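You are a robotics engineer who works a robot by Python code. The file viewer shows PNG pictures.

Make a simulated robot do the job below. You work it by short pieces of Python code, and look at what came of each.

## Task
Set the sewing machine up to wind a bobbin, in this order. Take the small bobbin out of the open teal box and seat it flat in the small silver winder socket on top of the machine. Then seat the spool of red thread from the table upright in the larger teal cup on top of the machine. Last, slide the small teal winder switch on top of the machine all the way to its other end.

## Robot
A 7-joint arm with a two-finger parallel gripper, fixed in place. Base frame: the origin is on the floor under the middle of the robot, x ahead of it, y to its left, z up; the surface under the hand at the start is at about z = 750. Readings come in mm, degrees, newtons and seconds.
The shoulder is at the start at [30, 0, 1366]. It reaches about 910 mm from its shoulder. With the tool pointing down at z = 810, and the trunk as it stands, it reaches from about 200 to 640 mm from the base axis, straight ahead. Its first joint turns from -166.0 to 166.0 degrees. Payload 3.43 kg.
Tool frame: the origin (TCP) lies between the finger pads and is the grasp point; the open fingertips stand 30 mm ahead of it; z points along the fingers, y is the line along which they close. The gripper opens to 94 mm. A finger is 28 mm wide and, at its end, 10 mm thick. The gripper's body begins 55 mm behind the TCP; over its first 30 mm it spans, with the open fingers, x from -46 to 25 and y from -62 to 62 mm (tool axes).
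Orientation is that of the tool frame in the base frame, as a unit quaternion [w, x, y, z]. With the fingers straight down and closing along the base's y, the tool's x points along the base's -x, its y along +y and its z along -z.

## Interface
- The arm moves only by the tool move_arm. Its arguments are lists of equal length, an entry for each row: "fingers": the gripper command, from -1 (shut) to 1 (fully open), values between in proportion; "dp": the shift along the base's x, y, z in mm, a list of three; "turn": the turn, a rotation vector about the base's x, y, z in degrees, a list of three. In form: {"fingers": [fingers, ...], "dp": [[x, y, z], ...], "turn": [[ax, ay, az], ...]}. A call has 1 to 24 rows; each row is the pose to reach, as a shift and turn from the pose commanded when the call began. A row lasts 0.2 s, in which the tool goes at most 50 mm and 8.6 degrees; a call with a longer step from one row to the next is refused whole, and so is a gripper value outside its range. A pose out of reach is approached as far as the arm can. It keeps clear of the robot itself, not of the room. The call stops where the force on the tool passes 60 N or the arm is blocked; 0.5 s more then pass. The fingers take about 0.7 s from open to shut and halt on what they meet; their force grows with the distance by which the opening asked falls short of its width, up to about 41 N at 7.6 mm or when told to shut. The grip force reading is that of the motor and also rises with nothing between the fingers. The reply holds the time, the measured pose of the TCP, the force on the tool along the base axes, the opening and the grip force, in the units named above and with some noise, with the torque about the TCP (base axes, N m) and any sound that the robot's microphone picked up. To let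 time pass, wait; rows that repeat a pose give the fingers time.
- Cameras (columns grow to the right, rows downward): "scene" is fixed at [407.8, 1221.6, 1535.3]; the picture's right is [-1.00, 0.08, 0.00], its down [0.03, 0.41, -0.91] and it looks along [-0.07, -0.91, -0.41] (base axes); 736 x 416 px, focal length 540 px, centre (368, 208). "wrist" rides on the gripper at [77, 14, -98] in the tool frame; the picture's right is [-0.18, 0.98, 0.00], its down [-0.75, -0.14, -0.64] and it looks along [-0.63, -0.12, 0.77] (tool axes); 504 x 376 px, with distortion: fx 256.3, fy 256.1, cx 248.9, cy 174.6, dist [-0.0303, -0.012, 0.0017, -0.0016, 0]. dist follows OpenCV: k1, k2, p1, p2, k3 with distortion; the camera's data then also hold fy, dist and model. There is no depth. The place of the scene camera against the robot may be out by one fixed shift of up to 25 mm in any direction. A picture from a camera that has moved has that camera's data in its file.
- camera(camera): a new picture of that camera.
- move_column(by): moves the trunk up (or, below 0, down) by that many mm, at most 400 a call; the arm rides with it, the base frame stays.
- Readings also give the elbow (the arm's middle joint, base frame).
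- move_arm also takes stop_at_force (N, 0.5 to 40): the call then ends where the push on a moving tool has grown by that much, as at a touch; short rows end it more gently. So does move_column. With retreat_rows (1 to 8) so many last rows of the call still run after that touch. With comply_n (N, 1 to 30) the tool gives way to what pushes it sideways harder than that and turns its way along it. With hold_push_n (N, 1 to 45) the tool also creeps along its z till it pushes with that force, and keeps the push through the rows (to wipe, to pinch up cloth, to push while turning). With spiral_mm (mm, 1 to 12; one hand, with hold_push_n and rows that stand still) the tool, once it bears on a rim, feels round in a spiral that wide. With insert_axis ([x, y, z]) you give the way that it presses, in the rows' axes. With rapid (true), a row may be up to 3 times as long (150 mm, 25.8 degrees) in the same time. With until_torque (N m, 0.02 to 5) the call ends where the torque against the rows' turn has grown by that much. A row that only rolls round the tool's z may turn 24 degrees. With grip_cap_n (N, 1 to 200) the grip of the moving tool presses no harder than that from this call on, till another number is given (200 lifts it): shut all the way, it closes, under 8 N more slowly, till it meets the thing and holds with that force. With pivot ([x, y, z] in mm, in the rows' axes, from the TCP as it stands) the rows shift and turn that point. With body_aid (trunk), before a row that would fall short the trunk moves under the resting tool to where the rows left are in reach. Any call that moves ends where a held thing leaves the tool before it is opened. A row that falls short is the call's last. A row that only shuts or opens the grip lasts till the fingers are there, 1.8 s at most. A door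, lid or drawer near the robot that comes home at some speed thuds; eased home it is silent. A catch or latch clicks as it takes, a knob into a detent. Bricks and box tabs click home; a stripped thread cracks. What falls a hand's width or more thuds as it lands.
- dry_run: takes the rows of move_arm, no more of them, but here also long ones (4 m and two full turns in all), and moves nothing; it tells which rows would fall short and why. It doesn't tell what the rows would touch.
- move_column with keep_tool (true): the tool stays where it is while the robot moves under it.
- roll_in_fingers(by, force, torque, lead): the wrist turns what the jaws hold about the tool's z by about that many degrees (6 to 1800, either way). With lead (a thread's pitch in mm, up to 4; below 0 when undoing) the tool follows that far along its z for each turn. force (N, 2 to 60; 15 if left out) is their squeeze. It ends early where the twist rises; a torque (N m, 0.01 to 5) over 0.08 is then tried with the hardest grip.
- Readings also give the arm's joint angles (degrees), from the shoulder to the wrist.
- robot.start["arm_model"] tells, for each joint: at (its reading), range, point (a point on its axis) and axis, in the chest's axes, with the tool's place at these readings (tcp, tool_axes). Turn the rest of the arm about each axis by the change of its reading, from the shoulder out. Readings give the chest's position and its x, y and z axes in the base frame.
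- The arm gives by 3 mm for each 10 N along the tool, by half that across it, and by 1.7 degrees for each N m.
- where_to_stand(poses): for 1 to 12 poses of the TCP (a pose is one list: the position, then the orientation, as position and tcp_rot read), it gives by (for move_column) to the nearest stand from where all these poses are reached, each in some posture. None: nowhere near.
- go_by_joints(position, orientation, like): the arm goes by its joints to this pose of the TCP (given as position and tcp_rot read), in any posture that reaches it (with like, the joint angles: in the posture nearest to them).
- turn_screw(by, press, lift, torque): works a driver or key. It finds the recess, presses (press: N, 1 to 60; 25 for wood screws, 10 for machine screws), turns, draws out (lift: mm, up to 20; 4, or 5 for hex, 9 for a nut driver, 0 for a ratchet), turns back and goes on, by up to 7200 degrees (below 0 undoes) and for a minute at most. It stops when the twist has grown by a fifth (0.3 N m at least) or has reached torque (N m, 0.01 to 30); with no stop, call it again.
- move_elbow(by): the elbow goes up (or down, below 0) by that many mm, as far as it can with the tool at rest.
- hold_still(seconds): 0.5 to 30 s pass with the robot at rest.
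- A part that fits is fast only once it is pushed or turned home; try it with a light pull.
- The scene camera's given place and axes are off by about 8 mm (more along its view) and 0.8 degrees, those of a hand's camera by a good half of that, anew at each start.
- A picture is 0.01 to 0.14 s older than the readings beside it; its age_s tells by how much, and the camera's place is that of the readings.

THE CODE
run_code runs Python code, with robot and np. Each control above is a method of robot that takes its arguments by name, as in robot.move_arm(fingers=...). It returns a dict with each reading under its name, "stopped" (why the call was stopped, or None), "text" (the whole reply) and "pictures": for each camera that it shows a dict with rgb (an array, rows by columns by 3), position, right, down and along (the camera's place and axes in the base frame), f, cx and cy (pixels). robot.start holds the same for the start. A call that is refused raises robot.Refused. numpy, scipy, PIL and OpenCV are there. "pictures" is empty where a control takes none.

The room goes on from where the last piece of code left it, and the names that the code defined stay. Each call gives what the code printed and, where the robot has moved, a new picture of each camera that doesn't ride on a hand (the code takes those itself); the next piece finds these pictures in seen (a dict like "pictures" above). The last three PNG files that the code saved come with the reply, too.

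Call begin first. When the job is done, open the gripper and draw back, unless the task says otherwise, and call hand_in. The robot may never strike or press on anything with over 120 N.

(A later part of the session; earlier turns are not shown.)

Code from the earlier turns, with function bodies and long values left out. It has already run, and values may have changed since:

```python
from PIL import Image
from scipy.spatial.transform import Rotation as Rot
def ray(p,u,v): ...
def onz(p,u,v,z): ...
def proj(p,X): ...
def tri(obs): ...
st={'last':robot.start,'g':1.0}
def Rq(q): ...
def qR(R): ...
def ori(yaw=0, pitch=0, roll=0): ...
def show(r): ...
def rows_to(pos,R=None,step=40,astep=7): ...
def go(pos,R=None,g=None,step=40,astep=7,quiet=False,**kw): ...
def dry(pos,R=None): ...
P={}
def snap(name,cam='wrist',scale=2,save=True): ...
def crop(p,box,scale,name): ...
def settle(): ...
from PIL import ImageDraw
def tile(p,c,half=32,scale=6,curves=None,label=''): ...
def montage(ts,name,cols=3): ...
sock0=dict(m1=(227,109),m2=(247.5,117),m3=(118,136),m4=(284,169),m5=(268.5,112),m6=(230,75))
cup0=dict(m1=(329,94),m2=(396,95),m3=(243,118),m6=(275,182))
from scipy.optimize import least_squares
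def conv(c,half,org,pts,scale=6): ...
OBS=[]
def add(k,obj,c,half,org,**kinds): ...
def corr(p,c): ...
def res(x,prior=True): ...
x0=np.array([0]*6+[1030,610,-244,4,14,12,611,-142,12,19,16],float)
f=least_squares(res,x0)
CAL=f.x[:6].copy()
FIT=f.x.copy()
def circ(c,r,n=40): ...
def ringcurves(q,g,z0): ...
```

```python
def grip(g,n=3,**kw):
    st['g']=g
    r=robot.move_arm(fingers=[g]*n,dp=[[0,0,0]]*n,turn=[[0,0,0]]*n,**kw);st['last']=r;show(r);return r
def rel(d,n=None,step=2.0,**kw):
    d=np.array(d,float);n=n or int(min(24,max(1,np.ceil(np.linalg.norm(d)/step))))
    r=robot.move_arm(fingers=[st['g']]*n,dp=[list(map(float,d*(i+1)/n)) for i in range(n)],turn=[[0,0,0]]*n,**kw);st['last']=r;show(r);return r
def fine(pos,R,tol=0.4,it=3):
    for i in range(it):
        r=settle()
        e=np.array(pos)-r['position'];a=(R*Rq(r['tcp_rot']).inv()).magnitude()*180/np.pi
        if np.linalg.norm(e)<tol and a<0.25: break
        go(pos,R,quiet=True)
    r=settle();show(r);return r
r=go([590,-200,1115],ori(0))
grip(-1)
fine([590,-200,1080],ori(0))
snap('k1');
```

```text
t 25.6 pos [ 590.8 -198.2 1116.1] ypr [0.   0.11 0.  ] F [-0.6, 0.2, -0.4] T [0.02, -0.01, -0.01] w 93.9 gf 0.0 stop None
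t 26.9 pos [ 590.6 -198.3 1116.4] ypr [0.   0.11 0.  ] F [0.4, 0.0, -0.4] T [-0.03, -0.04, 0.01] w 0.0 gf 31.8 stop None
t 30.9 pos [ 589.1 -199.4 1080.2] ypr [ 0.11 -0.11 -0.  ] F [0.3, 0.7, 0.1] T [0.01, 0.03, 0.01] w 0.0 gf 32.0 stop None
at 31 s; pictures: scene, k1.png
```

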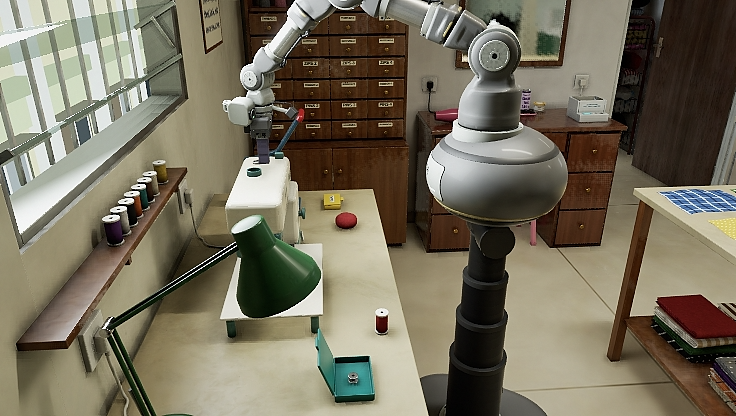

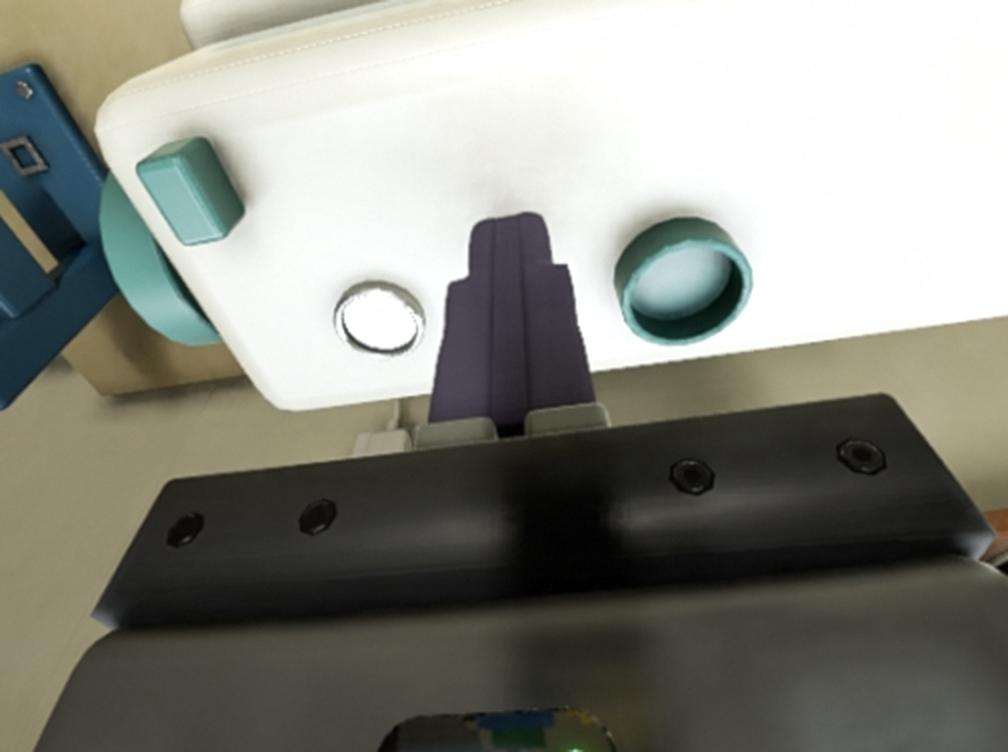

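```python
def tool2base(r,v): return np.array(r['position'])+Rq(r['tcp_rot']).apply(v)
q=corr(P['k1'],CAL)
print('pred tip edge px',proj(q,[tool2base(st['last'],v) for v in ([14,0,30],[14,-10,30],[14,10,30])]), 'uncorr',proj(P['k1'],tool2base(st['last'],[14,0,30])))
r=rel([0,0,-22],n=22,stop_at_force=3)
print(r['text'])
r=settle();show(r)
snap('k2');
rel([0,0,15],n=2);
```

```text
pred tip edge px [[254.7  104.35]
 [236.85 107.5 ]
 [272.81 101.19]] uncorr [[245.93 111.2 ]]
t 35.2 pos [ 589.  -200.2 1065.2] ypr [0.11 0.   0.  ] F [-0.2, -0.4, 0.5] T [0.04, -0.01, 0.0] w 0.0 gf 32.2 stop stopped in row 19: the force on the tool changed by as much as was asked; the commanded pose now lies on the row's line, as far along as the tool got
time_s: 35.2
position: [589.0, -200.2, 1065.2]
tcp_rot: [0.0, -0.001, 1.0, 0.0]
force: [-0.2, -0.4, 0.5]
ft_torque: [0.04, -0.01, 0.0]
grip_width: 0.0
grasp_force: 32.2
joint angles: [16.4, 63.4, -5.6, 75.1, 7.5, 41.8, -24.6]
elbow: [354.9, -101.3, 1496.8]
joints allow a turn about the tool's z of: [230.0, -180.0]
trunk travel left (down, up): [-375.0, 215.0]
chest position: [1.5, 0.6, 1366.1]
chest axes: [[1.0, 0.0, -0.0002], [0.0, 1.0, 0.0], [0.0002, 0.0, 1.0]]
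stopped in row 19: the force on the tool changed by as much as was asked; the commanded pose now lies on the row's line, as far along as the tool got
t 35.7 pos [ 589.  -200.3 1065.2] ypr [-0.11  0.    0.  ] F [-0.4, -0.6, -0.3] T [-0.03, 0.03, -0.04] w 0.0 gf 31.5 stop None
t 36.8 pos [ 589.4 -200.8 1080.1] ypr [-0.23 -0.11  0.  ] F [0.6, 0.1, -0.5] T [0.04, 0.0, 0.02] w 0.0 gf 31.9 stop None
at 37 s; pictures: scene, k2.png
```

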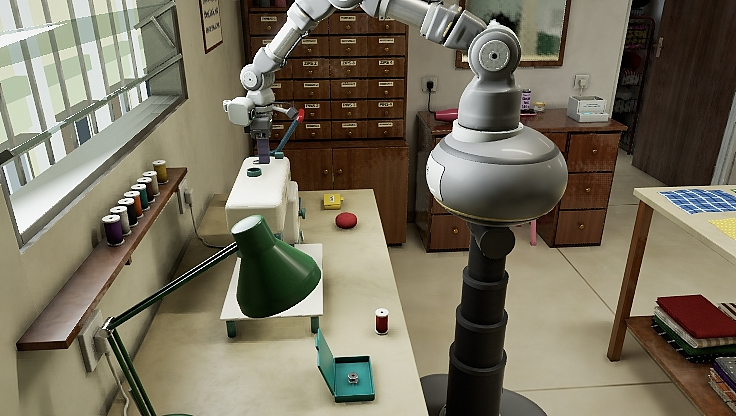

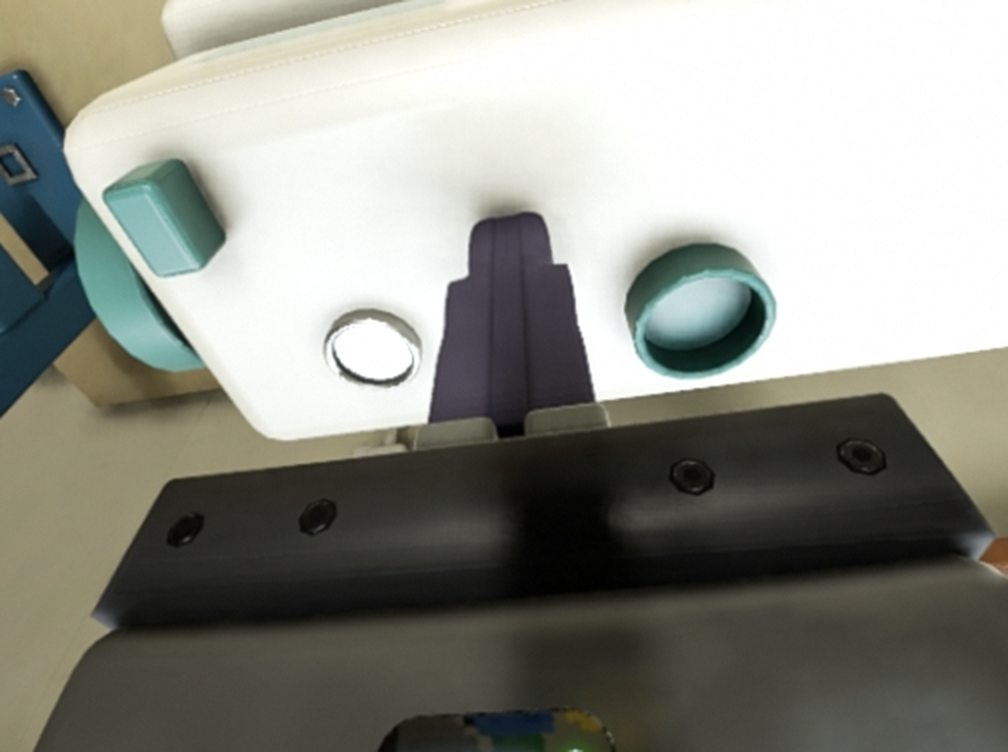

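```python
go([580,-190,1150],ori(0),g=0.2)
go([380,150,1150],ori(0))
dry([300,200,930],ori(0))
go([330,220,1000],ori(0))
settle();snap('b1');
go([365,345,930],ori(0))
settle();snap('b2');
print(st['last']['text'])
```

```text
t 38.0 pos [ 580.4 -189.1 1151.1] ypr [-0.23  0.34 -0.12] F [-0.6, 0.7, -0.6] T [-0.01, 0.02, 0.01] w 56.7 gf 0.1 stop None
t 40.8 pos [ 379.2  148.  1147.1] ypr [ 0.23 -0.    0.11] F [0.3, -0.2, 0.4] T [0.02, 0.01, 0.01] w 56.7 gf 0.0 stop None
every row is in reach
t 42.4 pos [ 330.5  220.6 1002.7] ypr [ 0.11 -0.34 -0.  ] F [-0.1, 0.3, 0.1] T [-0.01, 0.01, 0.04] w 56.7 gf 0.0 stop None
t 44.3 pos [364.6 344.5 928. ] ypr [-0.12  0.34 -0.46] F [-0.5, 0.6, 0.2] T [-0.03, 0.01, 0.0] w 56.7 gf 0.1 stop None
time_s: 44.8
position: [365.8, 344.5, 928.5]
tcp_rot: [-0.001, 0.001, 1.0, -0.003]
force: [0.2, 0.7, 0.1]
mean force: [0.48, 0.12, 0.13]
ft_torque: [0.01, 0.01, -0.01]
grip_width: 56.7
grasp_force: 0.0
joint angles: [-50.7, 71.3, -6.2, 93.7, 21.0, 16.4, 28.6]
elbow: [259.1, 271.0, 1448.1]
trunk travel left (down, up): [-375.0, 215.0]
chest position: [1.6, 0.9, 1366.1]
chest axes: [[1.0, 0.0, -0.0002], [0.0, 1.0, -0.0002], [0.0002, 0.0002, 1.0]]
at 45 s; pictures: scene, b1.png, b2.png
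```

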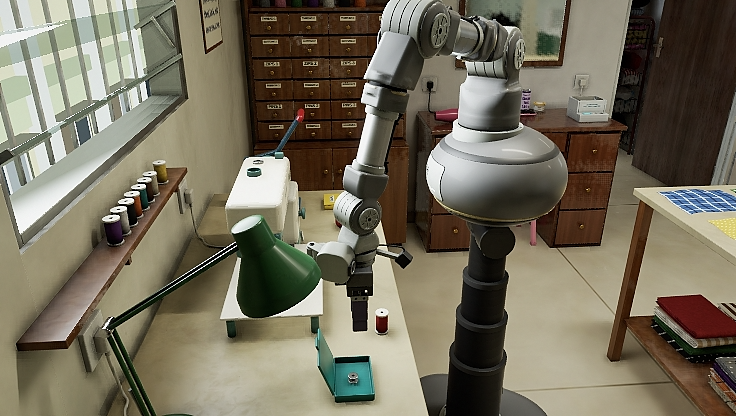

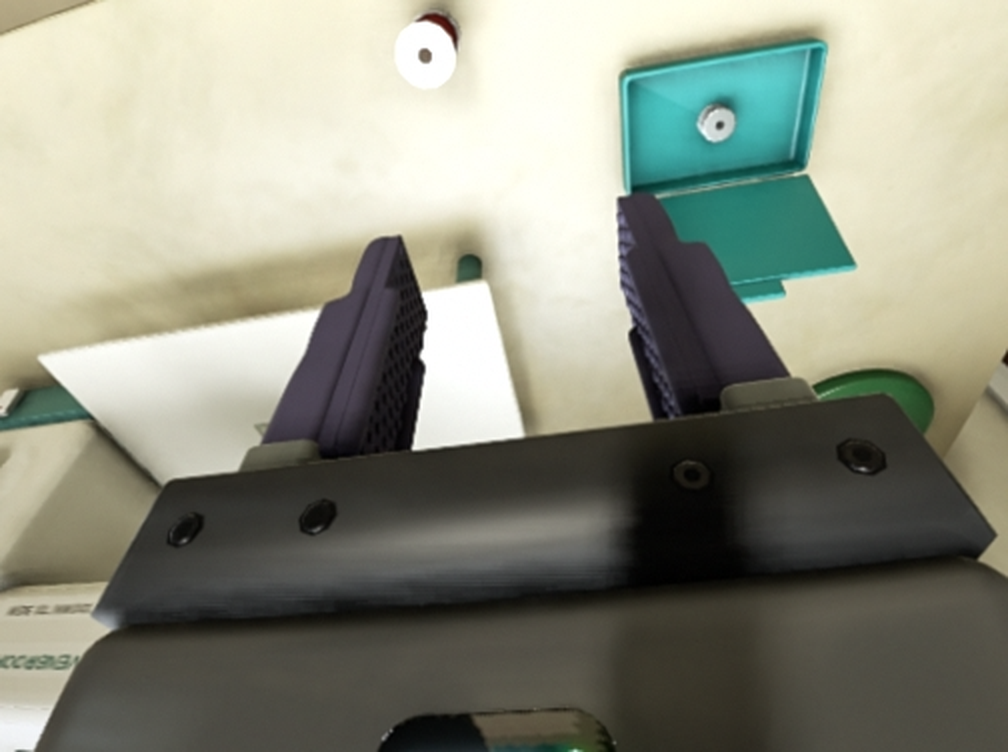

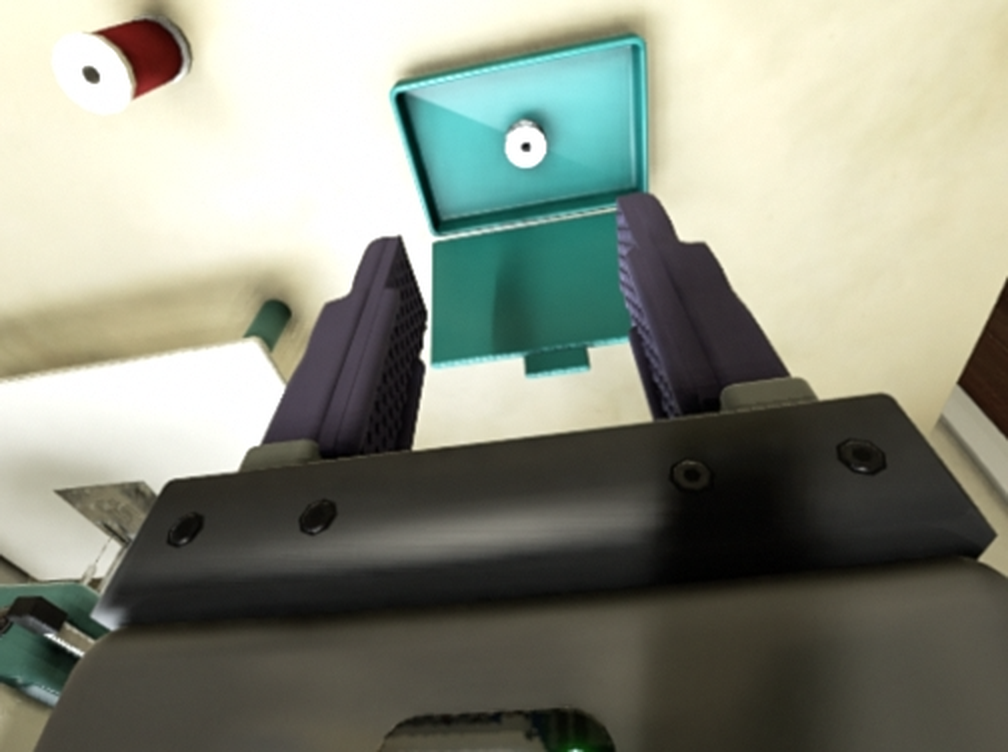

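```python
C=lambda k:corr(P[k],CAL)
print('bobbin top',tri([(C('b1'),359.3,62.3),(C('b2'),262.7,73.2),(C('a1'),301.9,24.5)]))
print('spool top',tri([(C('b1'),212.3,27.3),(C('b2'),45.5,37)]))
print('lid corner',tri([(C('a1'),282,73),(C('b2'),215.5,183.5)]))
print('lid tab',tri([(C('b1'),392.5,147),(C('b2'),295,184.5)]))
print('box corner',tri([(C('b1'),311,36),(C('b2'),196,42)]),tri([(C('b1'),412,21),(C('b2'),322,18)]))
print('box hinge corner',tri([(C('b1'),403,85),(C('b2'),323,95)]),tri([(C('b1'),313,96),(C('b2'),217,117)]))
montage([tile(P['b1'],(359,62),half=24,scale=8),tile(P['b2'],(263,73),half=24,scale=8),tile(P['b1'],(213,26),half=24,scale=8)],'t1')
```

```text
bobbin top (array([377.49, 352.79, 772.03]), [0.43, 1.83, 2.2])
spool top (array([301.02, 186.53, 807.43]), [0.16, 0.16])
lid corner (array([445.8 , 293.83, 849.01]), [2.32, 2.32])
lid tab (array([446.09, 365.35, 863.63]), [0.49, 0.49])
box corner (array([337.58, 294.21, 766.4 ]), [0.05, 0.05]) (array([337.5 , 409.34, 774.9 ]), [0.28, 0.28])
box hinge corner (array([408.59, 407.85, 782.47]), [3.15, 3.15]) (array([414.34, 293.97, 769.76]), [1.04, 1.04])
at 45 s; pictures: t1.png
```

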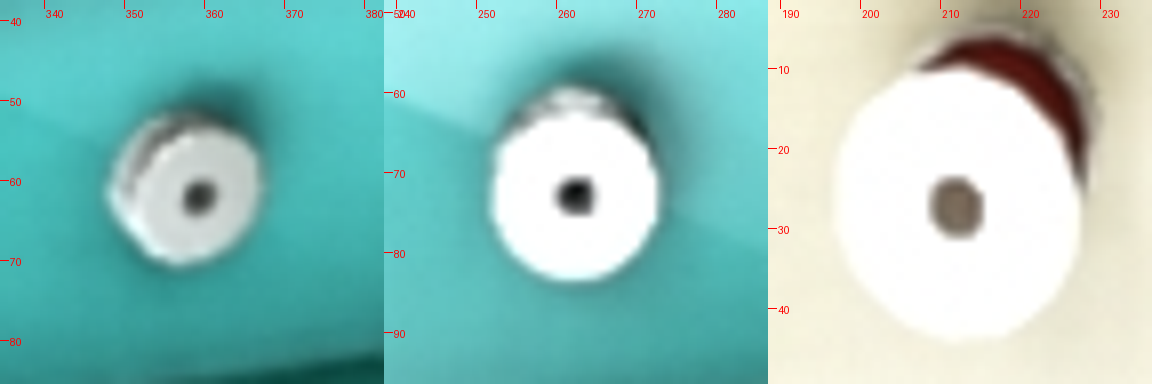

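```python
sc=snap('sc1','scene',save=False)
crop(sc,(290,210,430,410),5,'c1')
def ony(p,u,v,y):
    o,d=ray(p,u,v);return o+d*(y-o[1])/d[1]
print('tip pred',proj(sc,[tool2base(st['last'],[0,38,30]),tool2base(st['last'],[0,-38,30])]))
for uv in [(360,331),(335,285),(320,270),(310,250)]:
    print(uv,ony(sc,*uv,345),ony(sc,*uv,380))
```

```text
tip pred [[355.46 332.91]
 [353.39 309.57]]
(360, 331) [354.92 345.   874.01] [357.03 380.   900.41]
(335, 285) [401.74 345.   983.21] [ 401.99  380.   1005.26]
(320, 270) [ 428.85  345.   1017.33] [ 428.01  380.   1038.01]
(310, 250) [ 445.54  345.   1060.43] [ 444.04  380.   1079.39]
at 45 s; pictures: c1.png
```

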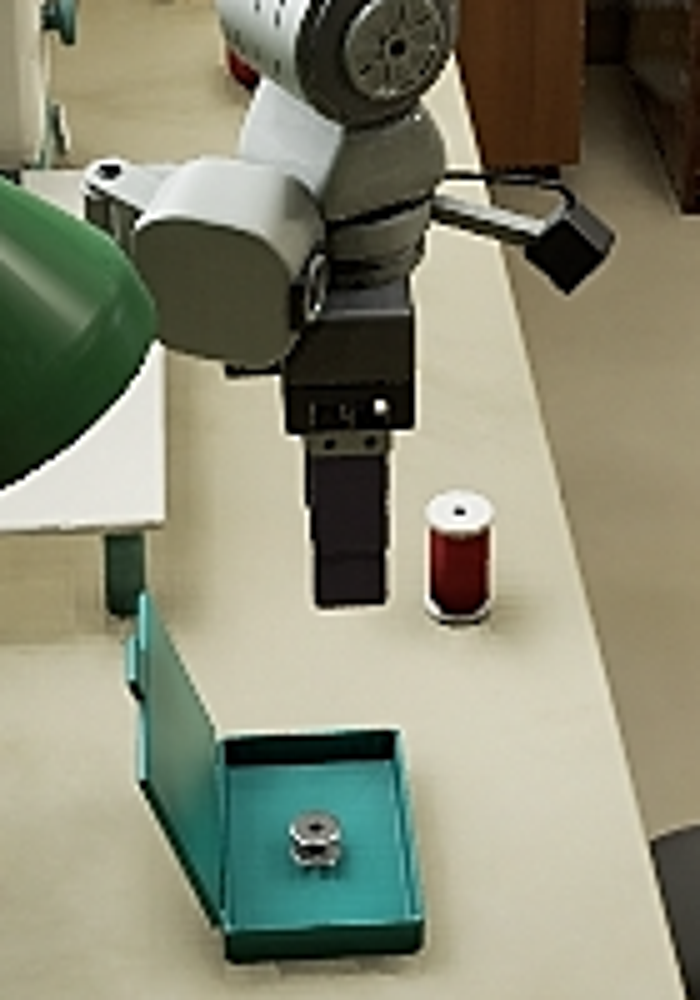

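```python
print(robot.where_to_stand(poses=[[377,353,785]+qR(ori(0))])['text'])
dry([377,353,785],ori(0))
go([372,350,870],ori(0),g=-0.05,step=20,stop_at_force=6)
settle();snap('b3');
go([376,352,820],ori(0),step=10,stop_at_force=6)
settle();snap('b4');
print(st['last']['text'])
```

```text
by: -100.0
every row is in reach
t 47.7 pos [370.2 349.4 870.2] ypr [-0.11  0.23  0.23] F [-0.5, -0.3, 0.2] T [0.01, -0.01, 0.01] w 44.7 gf 0.0 stop None
t 50.7 pos [378.2 354.3 820.7] ypr [-0.23 -0.23  0.  ] F [0.2, -0.4, 0.4] T [-0.01, -0.01, -0.04] w 44.7 gf 0.1 stop None
time_s: 51.2
position: [378.2, 354.4, 820.5]
tcp_rot: [0.002, 0.002, 1.0, 0.001]
force: [0.0, 0.6, -0.1]
mean force: [0.19, 0.03, 0.0]
ft_torque: [0.01, 0.01, 0.0]
grip_width: 44.7
grasp_force: 0.0
joint angles: [-50.0, 88.7, -6.2, 75.2, 21.2, 16.9, 29.6]
elbow: [267.9, 275.5, 1336.6]
trunk travel left (down, up): [-375.0, 215.0]
chest position: [1.6, 0.9, 1366.1]
chest axes: [[1.0, 0.0, -0.0002], [0.0, 1.0, -0.0002], [0.0002, 0.0002, 1.0]]
at 51 s; pictures: scene, b3.png, b4.png
```

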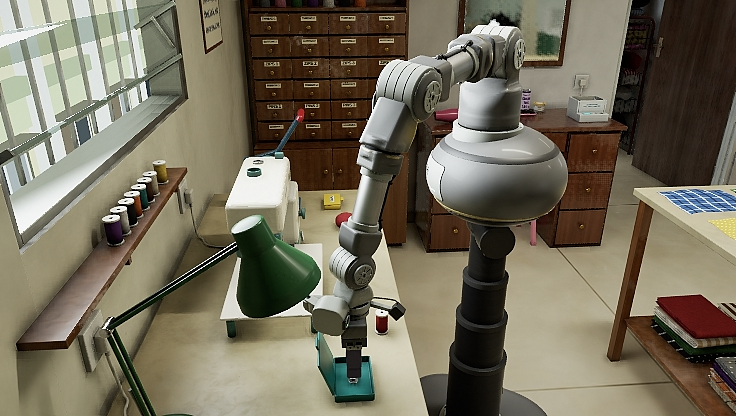

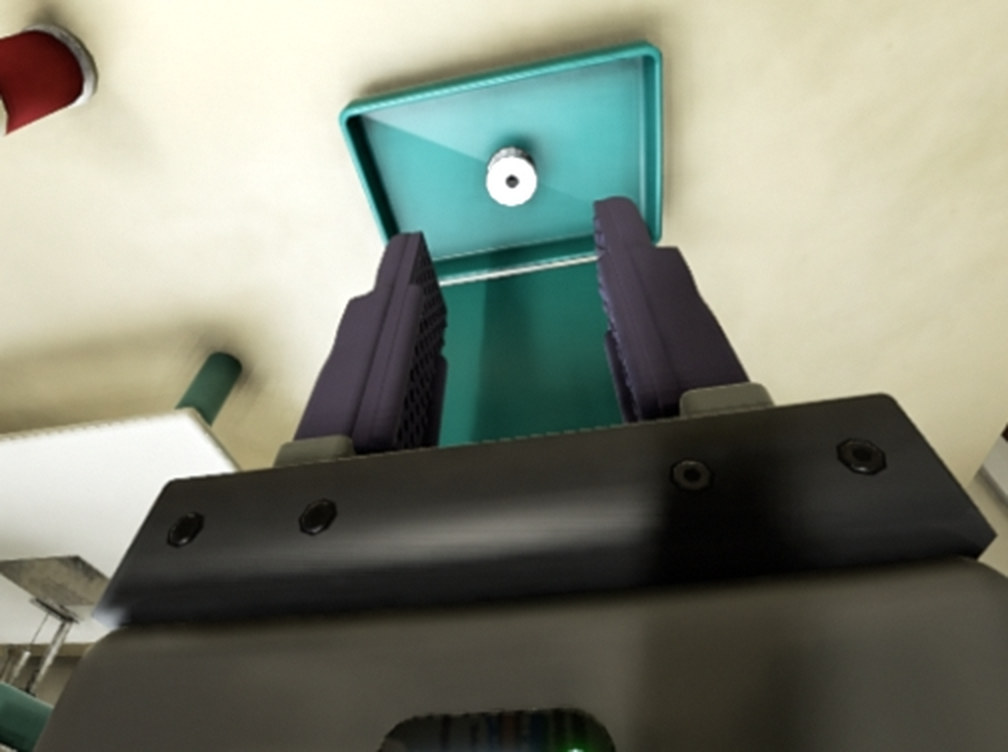

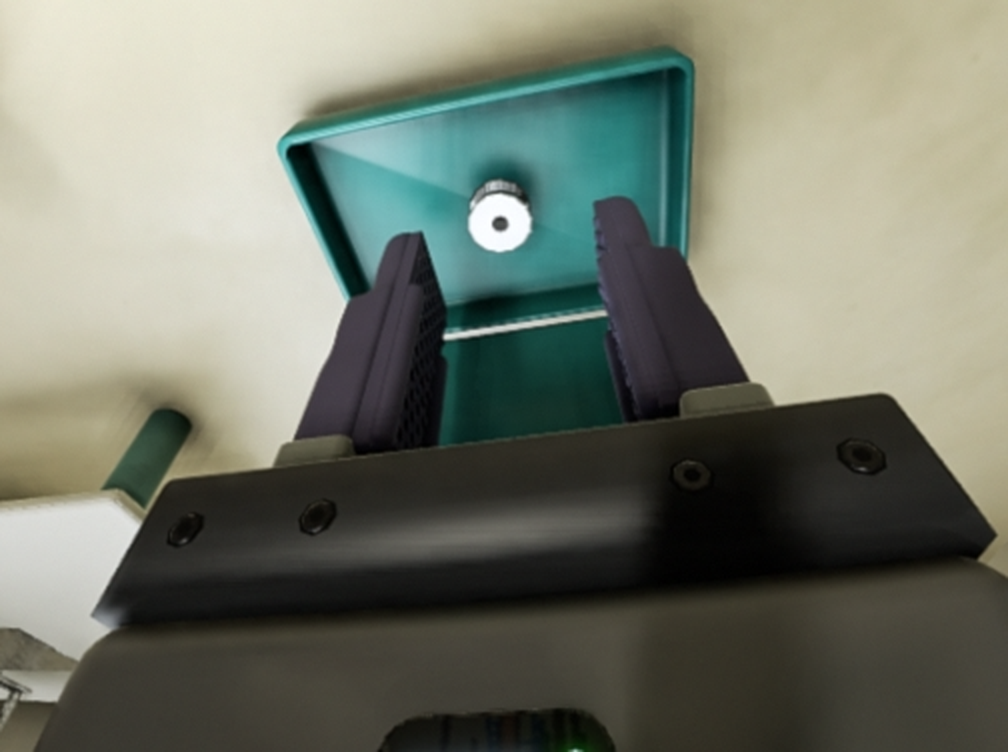

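```python
def darkc(p,c,h=4):
    u0,v0=int(round(c[0])),int(round(c[1]))
    g=p['rgb'][v0-h:v0+h+1,u0-h:u0+h+1].astype(float).mean(2)
    w=np.clip((np.percentile(g,80)+g.min())/2+20-g,0,None);vv,uu=np.mgrid[-h:h+1,-h:h+1]
    return u0+(w*uu).sum()/w.sum(),v0+(w*vv).sum()/w.sum()
ob={k:darkc(P[k],c,h) for k,c,h in [('b1',(359.3,62.3),4),('b2',(262.7,73),4),('b3',(255.5,90),5),('b4',(249.5,111.5),6)]}
print(ob)
B,e=tri([(C(k),*uv) for k,uv in ob.items()]);print(B,e)
print(tri([(C(k),*ob[k]) for k in ['b2','b3','b4']]))
montage([tile(P[k],ob[k],half=28,scale=9,curves=[(proj(C(k),circ(B,10.5)),'red'),(proj(C(k),circ(B-[0,0,12],10.5)),'yellow')]) for k in ob],'t1',2)
sc=snap('sc2','scene',save=False)
crop(sc,(295,270,415,410),7,'c1')
```

```text
{'b1': (np.float64(359.4241338112306), np.float64(62.22023098367185)), 'b2': (np.float64(262.52282692803715), np.float64(72.9984524116585)), 'b3': (np.float64(255.51736285858078), np.float64(90.07045797684953)), 'b4': (np.float64(249.60018875286985), np.float64(111.36901186057696))}
[374.03 350.55 776.6 ] [1.21, 0.83, 0.21, 1.8]
(array([376.22, 350.19, 770.23]), [1.08, 0.24, 1.32])
at 51 s; pictures: t1.png, c1.png
```

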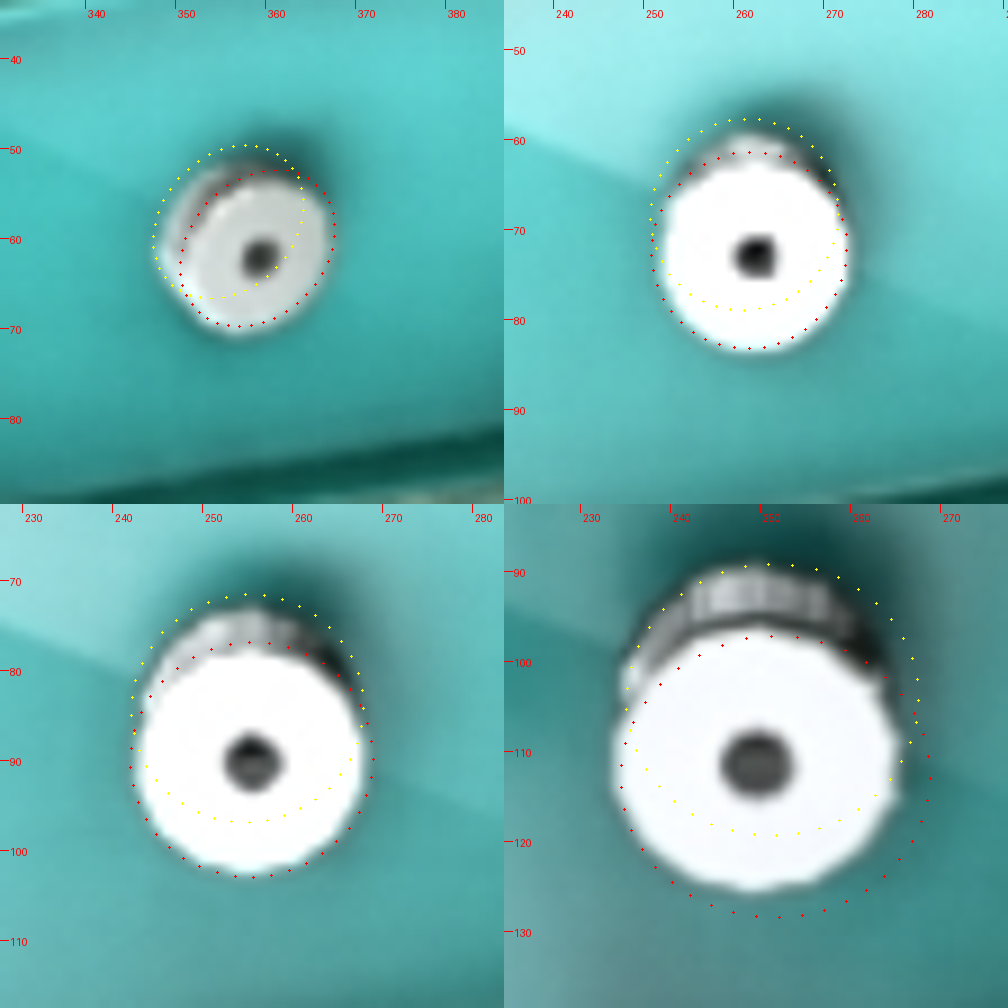

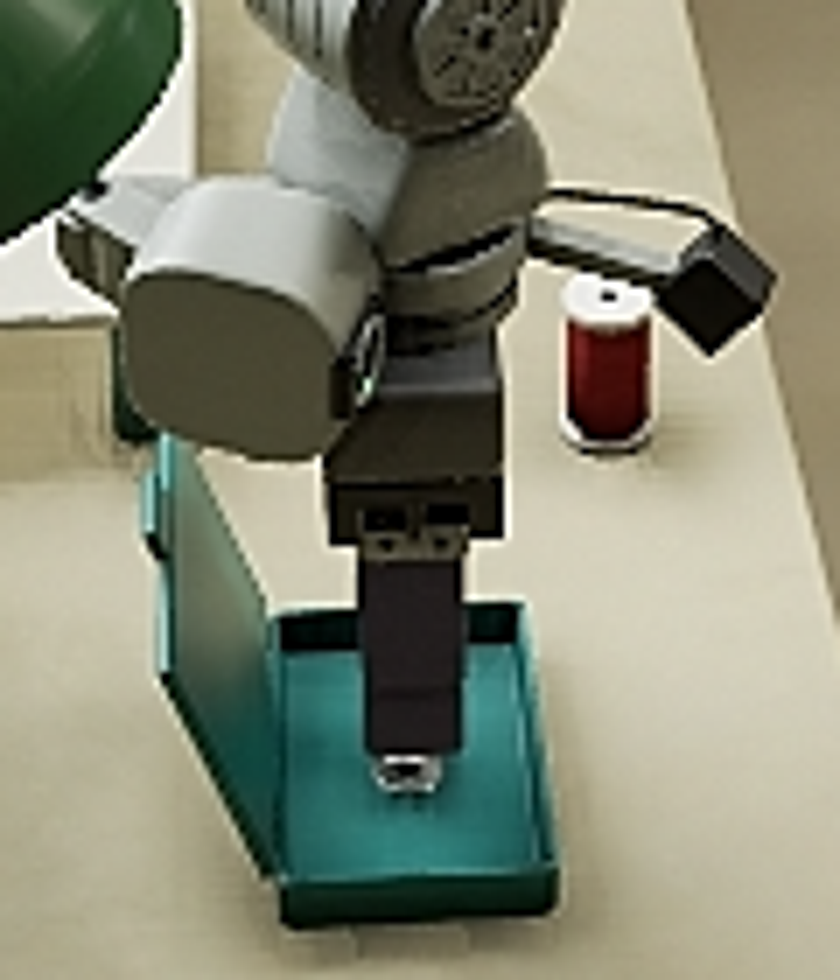

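```python
for z in (762,765,768,771):
    print(z,[onz(C(k),*ob[k],z)[:2] for k in ob],np.linalg.norm(onz(C('b4'),233.5,111,z)-onz(C('b4'),265.3,111.3,z)))
go([378,349.5,797],ori(0),step=4,stop_at_force=4)
settle();snap('b5');
```

```text
762 [array([380.72, 356.44]), array([379.49, 351.12]), array([379.66, 350.07]), array([379.64, 348.37])] 21.291336813605806
765 [array([379.6 , 355.33]), array([378.47, 351.14]), array([378.46, 350.19]), array([378.15, 348.61])] 20.8860510260691
768 [array([378.48, 354.21]), array([377.45, 351.16]), array([377.26, 350.3 ]), array([376.66, 348.86])] 20.480765238532502
771 [array([377.37, 353.1 ]), array([376.43, 351.18]), array([376.06, 350.41]), array([375.17, 349.1 ])] 20.075479450995797
t 53.1 pos [378.1 348.9 798. ] ypr [ 0.46 -0.23 -0.  ] F [0.2, 0.5, -0.2] T [-0.03, -0.02, 0.03] w 44.7 gf 0.1 stop None
at 54 s; pictures: scene, b5.png
```

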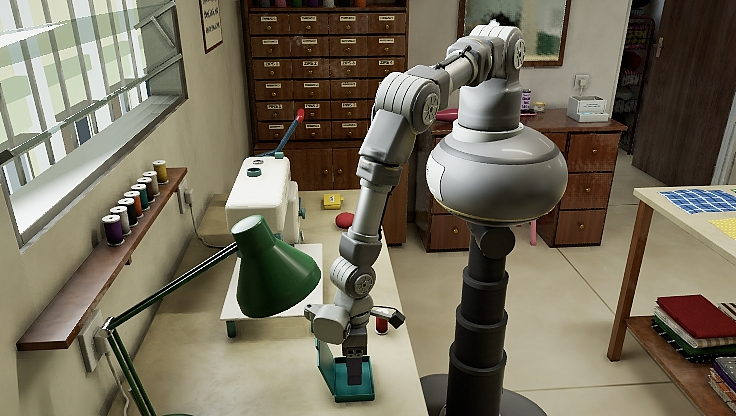

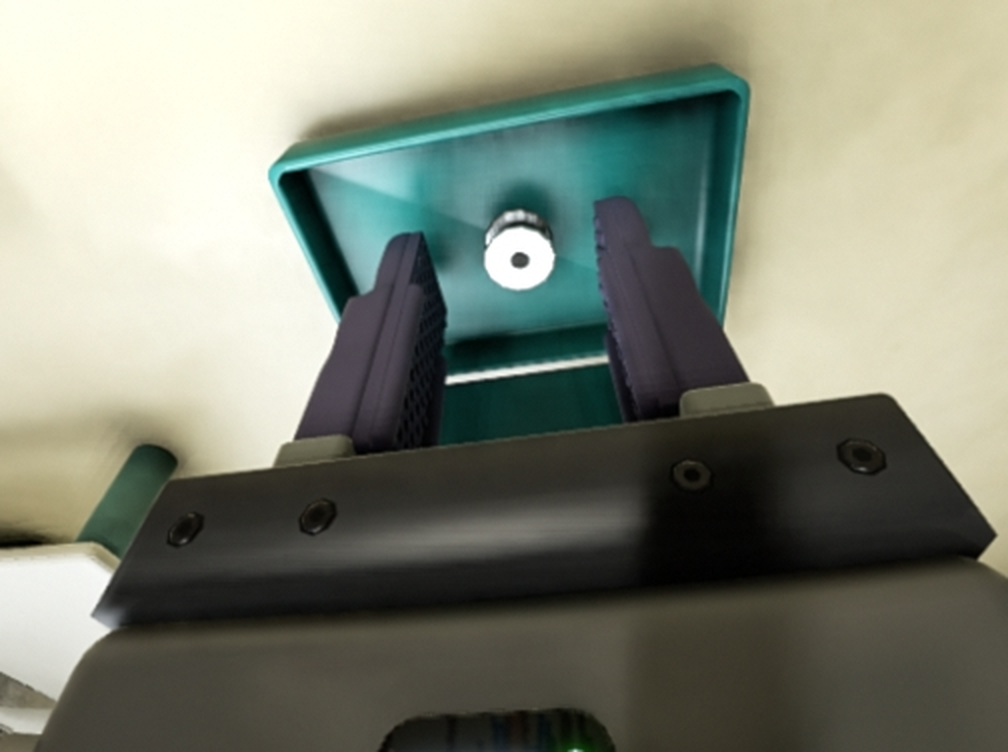

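```python
ob['b5']=darkc(P['b5'],(259.5,130),7)
for z in (762,765,768): print(z,onz(C('b5'),*ob['b5'],z))
r=rel([0,0,-20],n=20,stop_at_force=2.5)
r=settle();show(r);snap('b6');
ob['b6']=darkc(P['b6'],proj(C('b6'),onz(C('b5'),*ob['b5'],764))[0],8)
for z in (762,765,768): print(z,onz(C('b6'),*ob['b6'],z))
sc=snap('sc3','scene',save=False)
crop(sc,(295,270,415,410),7,'c1')
```

```text
762 [379.44 349.27 762.  ]
765 [377.66 349.42 765.  ]
768 [375.89 349.56 768.  ]
t 57.2 pos [377.7 347.9 784.3] ypr [ 0.23 -0.11 -0.  ] F [0.4, 0.7, 2.1] T [-0.06, 0.06, 0.03] w 44.7 gf 0.5 stop stopped in row 15: the force on the tool changed by as much as was asked; the commanded pose now lies on the row's line, as far along as the tool got
t 57.7 pos [377.7 347.9 784.3] ypr [ 0.23 -0.23 -0.  ] F [-1.0, -1.1, 1.0] T [-0.02, -0.01, 0.01] w 44.7 gf 0.1 stop None
762 [380.21 350.26 762.  ]
765 [378.24 350.43 765.  ]
768 [376.27 350.6  768.  ]
at 58 s; pictures: scene, b6.png, c1.png
```

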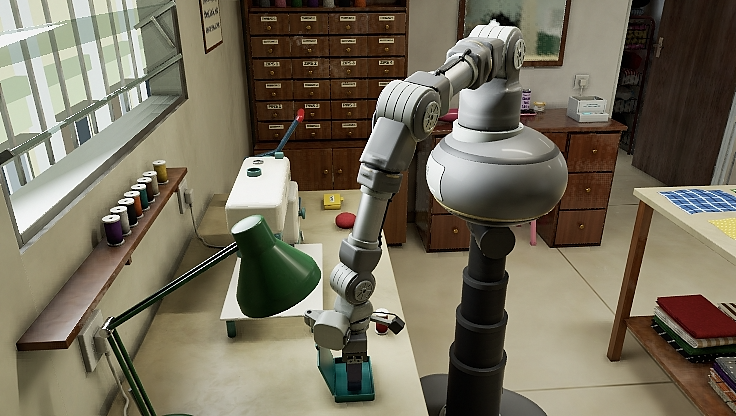

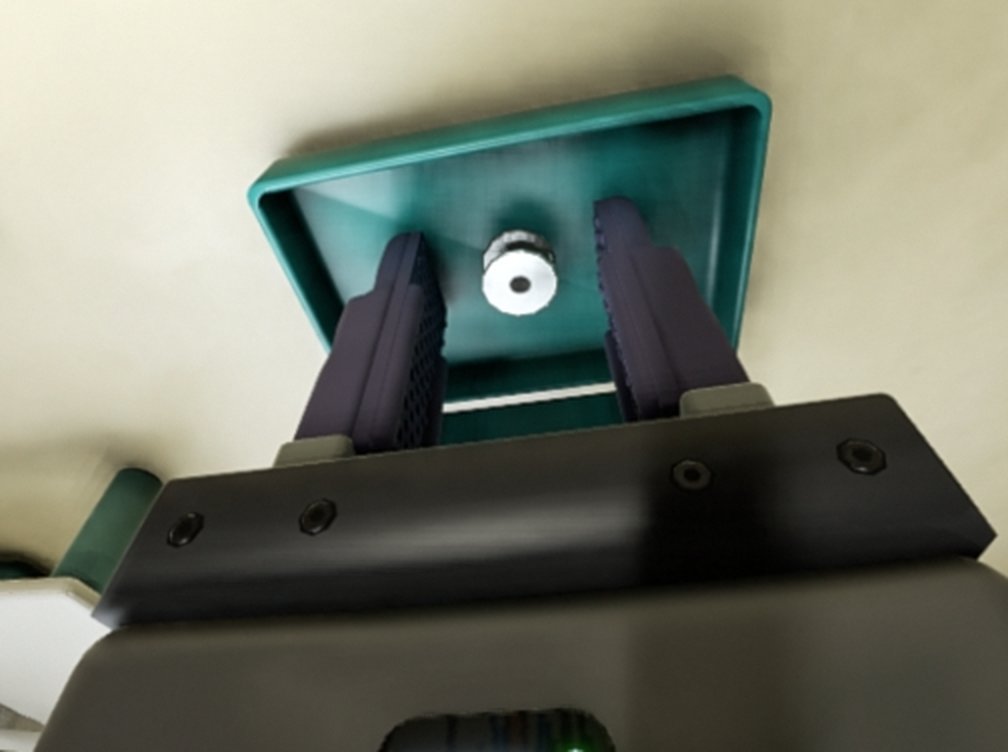

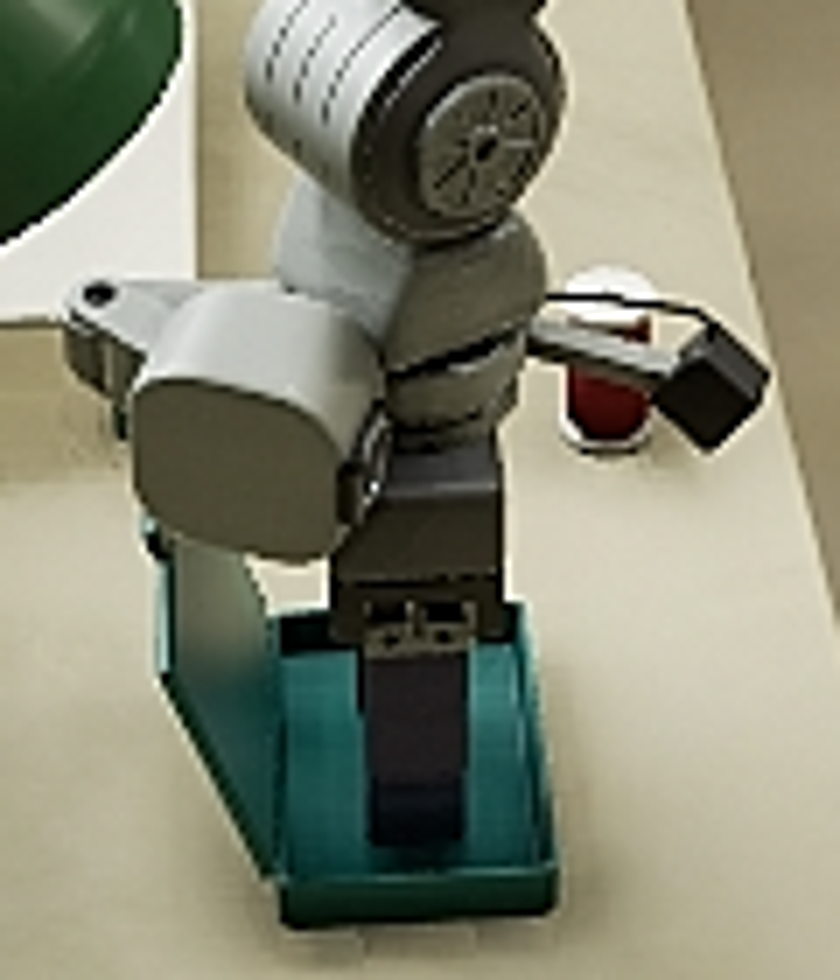

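```python
Bt=onz(C('b6'),*ob['b6'],765.7)
t0=tile(P['b6'],(260,138),half=28,scale=12,curves=[(proj(C('b6'),circ(Bt,10.3)),'red'),(proj(C('b6'),circ(Bt-[0,0,11.7],10.3)),'yellow')])
rel([0,1.5,5],n=3)
r=settle();show(r)
fine([377.8,349.8,789.2],ori(0),tol=0.7,it=2)
snap('b7',save=False)
t1=tile(P['b7'],(260,138),half=28,scale=12)
montage([t0,t1],'t1',2)
ob['b7']=darkc(P['b7'],proj(C('b7'),Bt)[0],8)
print(onz(C('b7'),*ob['b7'],765.7))
```

```text
t 58.7 pos [378.4 350.  787.6] ypr [ 0.34 -0.34 -0.  ] F [-0.7, 0.6, 1.1] T [0.02, -0.01, 0.02] w 44.7 gf 0.1 stop None
t 59.2 pos [378.5 350.  787.8] ypr [ 0.34 -0.34 -0.  ] F [0.0, 0.1, -0.1] T [-0.02, -0.02, 0.01] w 44.7 gf 0.1 stop None
t 61.8 pos [377.  351.8 789.6] ypr [-0.11  0.23  0.11] F [0.2, 0.3, 0.3] T [0.05, -0.01, 0.03] w 44.7 gf 0.1 stop None
[377.5  349.28 765.7 ]
at 62 s; pictures: scene, t1.png
```

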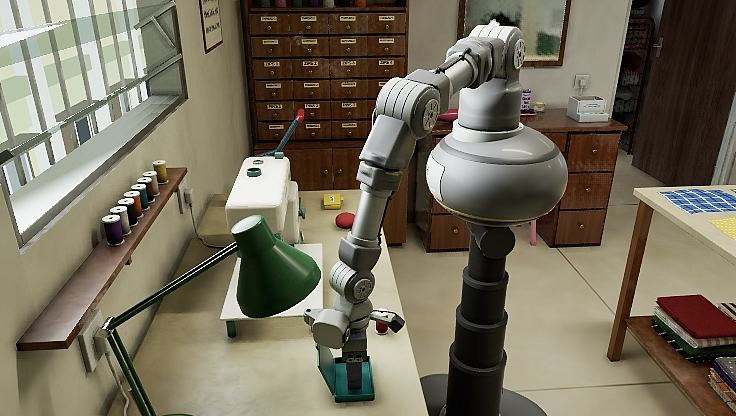

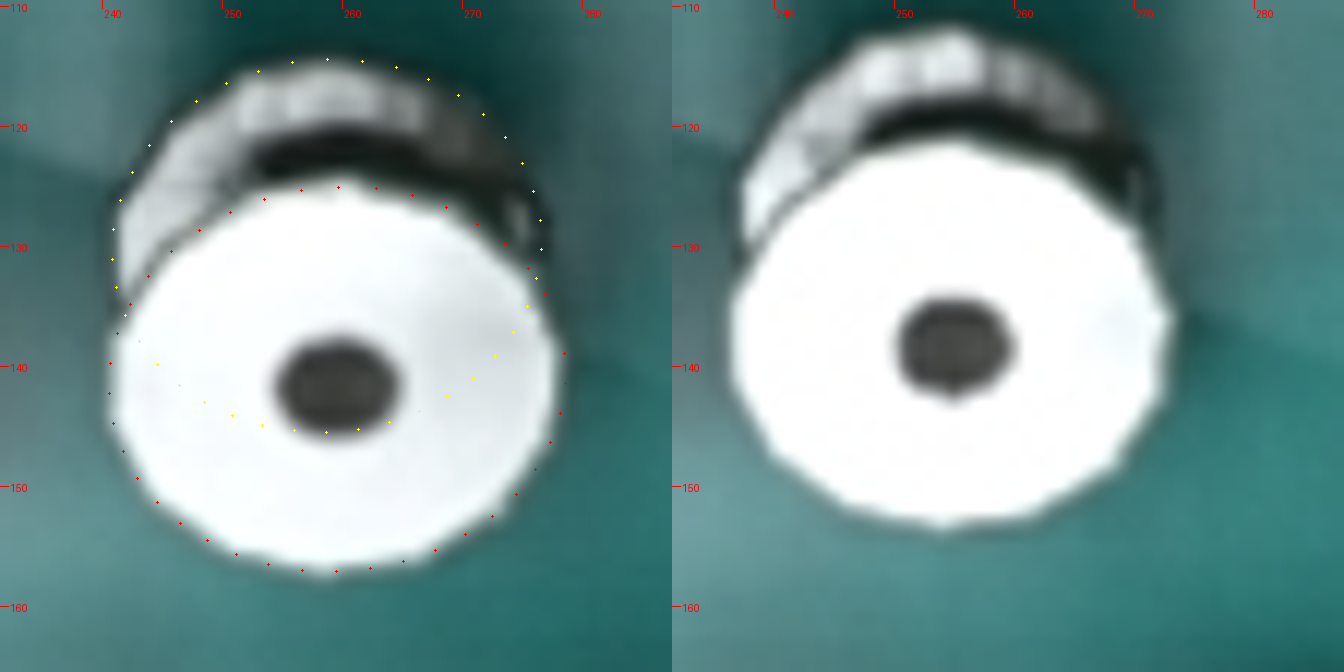

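```python
rel([0.3,-1.2,-0.3],n=2)
grip(-0.35,n=3)
r=grip(-1,n=6,grip_cap_n=14)
r=settle();show(r)
snap('b8');
```

```text
t 62.3 pos [377.  351.8 789.6] ypr [-0.11  0.23  0.11] F [-0.7, 0.2, -0.6] T [-0.03, 0.0, 0.01] w 44.7 gf 0.0 stop None
t 63.5 pos [377.9 350.4 787.5] ypr [-0.12  0.23 -0.46] F [0.2, -0.1, 0.5] T [-0.01, 0.01, -0.01] w 30.8 gf 0.0 stop None
t 66.1 pos [376.9 352.3 789.6] ypr [-0.12  0.34 -0.57] F [0.5, 1.4, 0.8] T [-0.01, 0.02, 0.0] w 19.3 gf 11.4 stop None
t 66.6 pos [376.9 352.2 789.6] ypr [-0.12  0.34 -0.57] F [0.3, 0.1, 1.1] T [-0.02, 0.04, 0.01] w 19.3 gf 11.0 stop None
at 67 s; pictures: scene, b8.png
```

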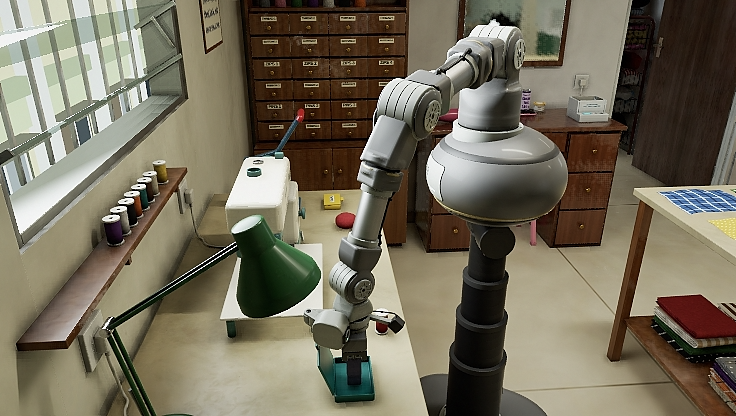

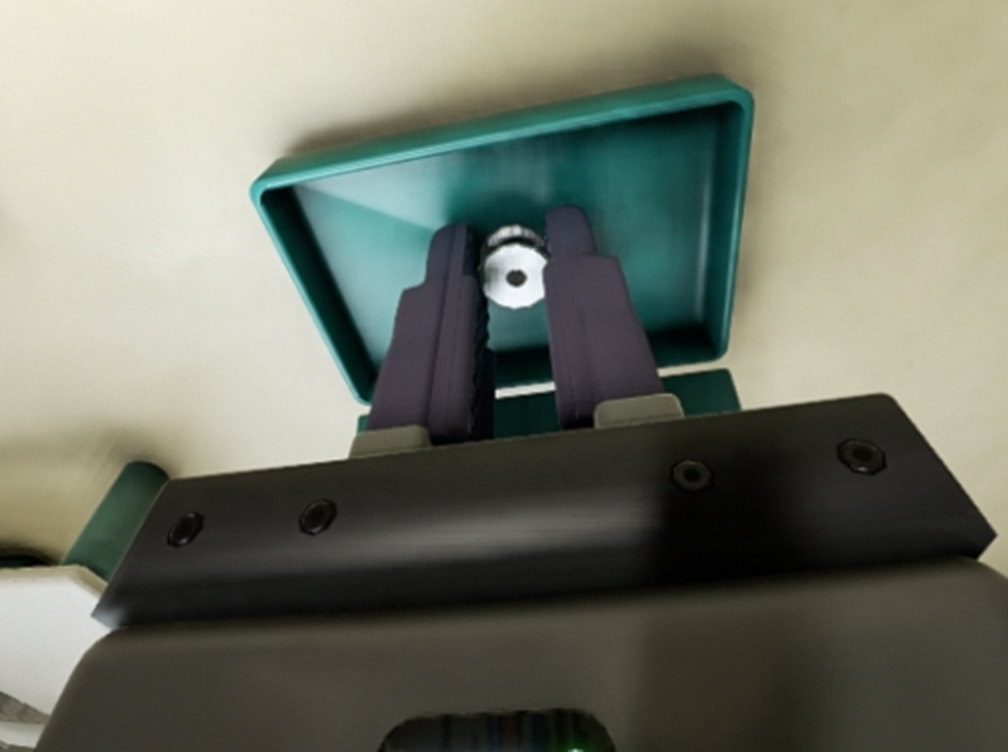

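```python
rel([0,0,20],n=6)
go([370,345,900],ori(0),step=20)
settle();snap('b9');
montage([tile(P['b8'],(258,135),half=28,scale=10),tile(P['b9'],(258,135),half=28,scale=10)],'t1',2)
```

```text
t 68.5 pos [376.6 350.3 808. ] ypr [-0.12  0.34 -0.57] F [-0.3, 0.3, -0.4] T [-0.01, 0.0, 0.01] w 19.3 gf 11.2 stop None
t 69.9 pos [370.5 344.7 898.3] ypr [ 0.   -0.11  0.  ] F [-0.3, 0.4, -0.1] T [0.03, -0.02, 0.0] w 19.3 gf 11.4 stop None
at 70 s; pictures: scene, b9.png, t1.png
```

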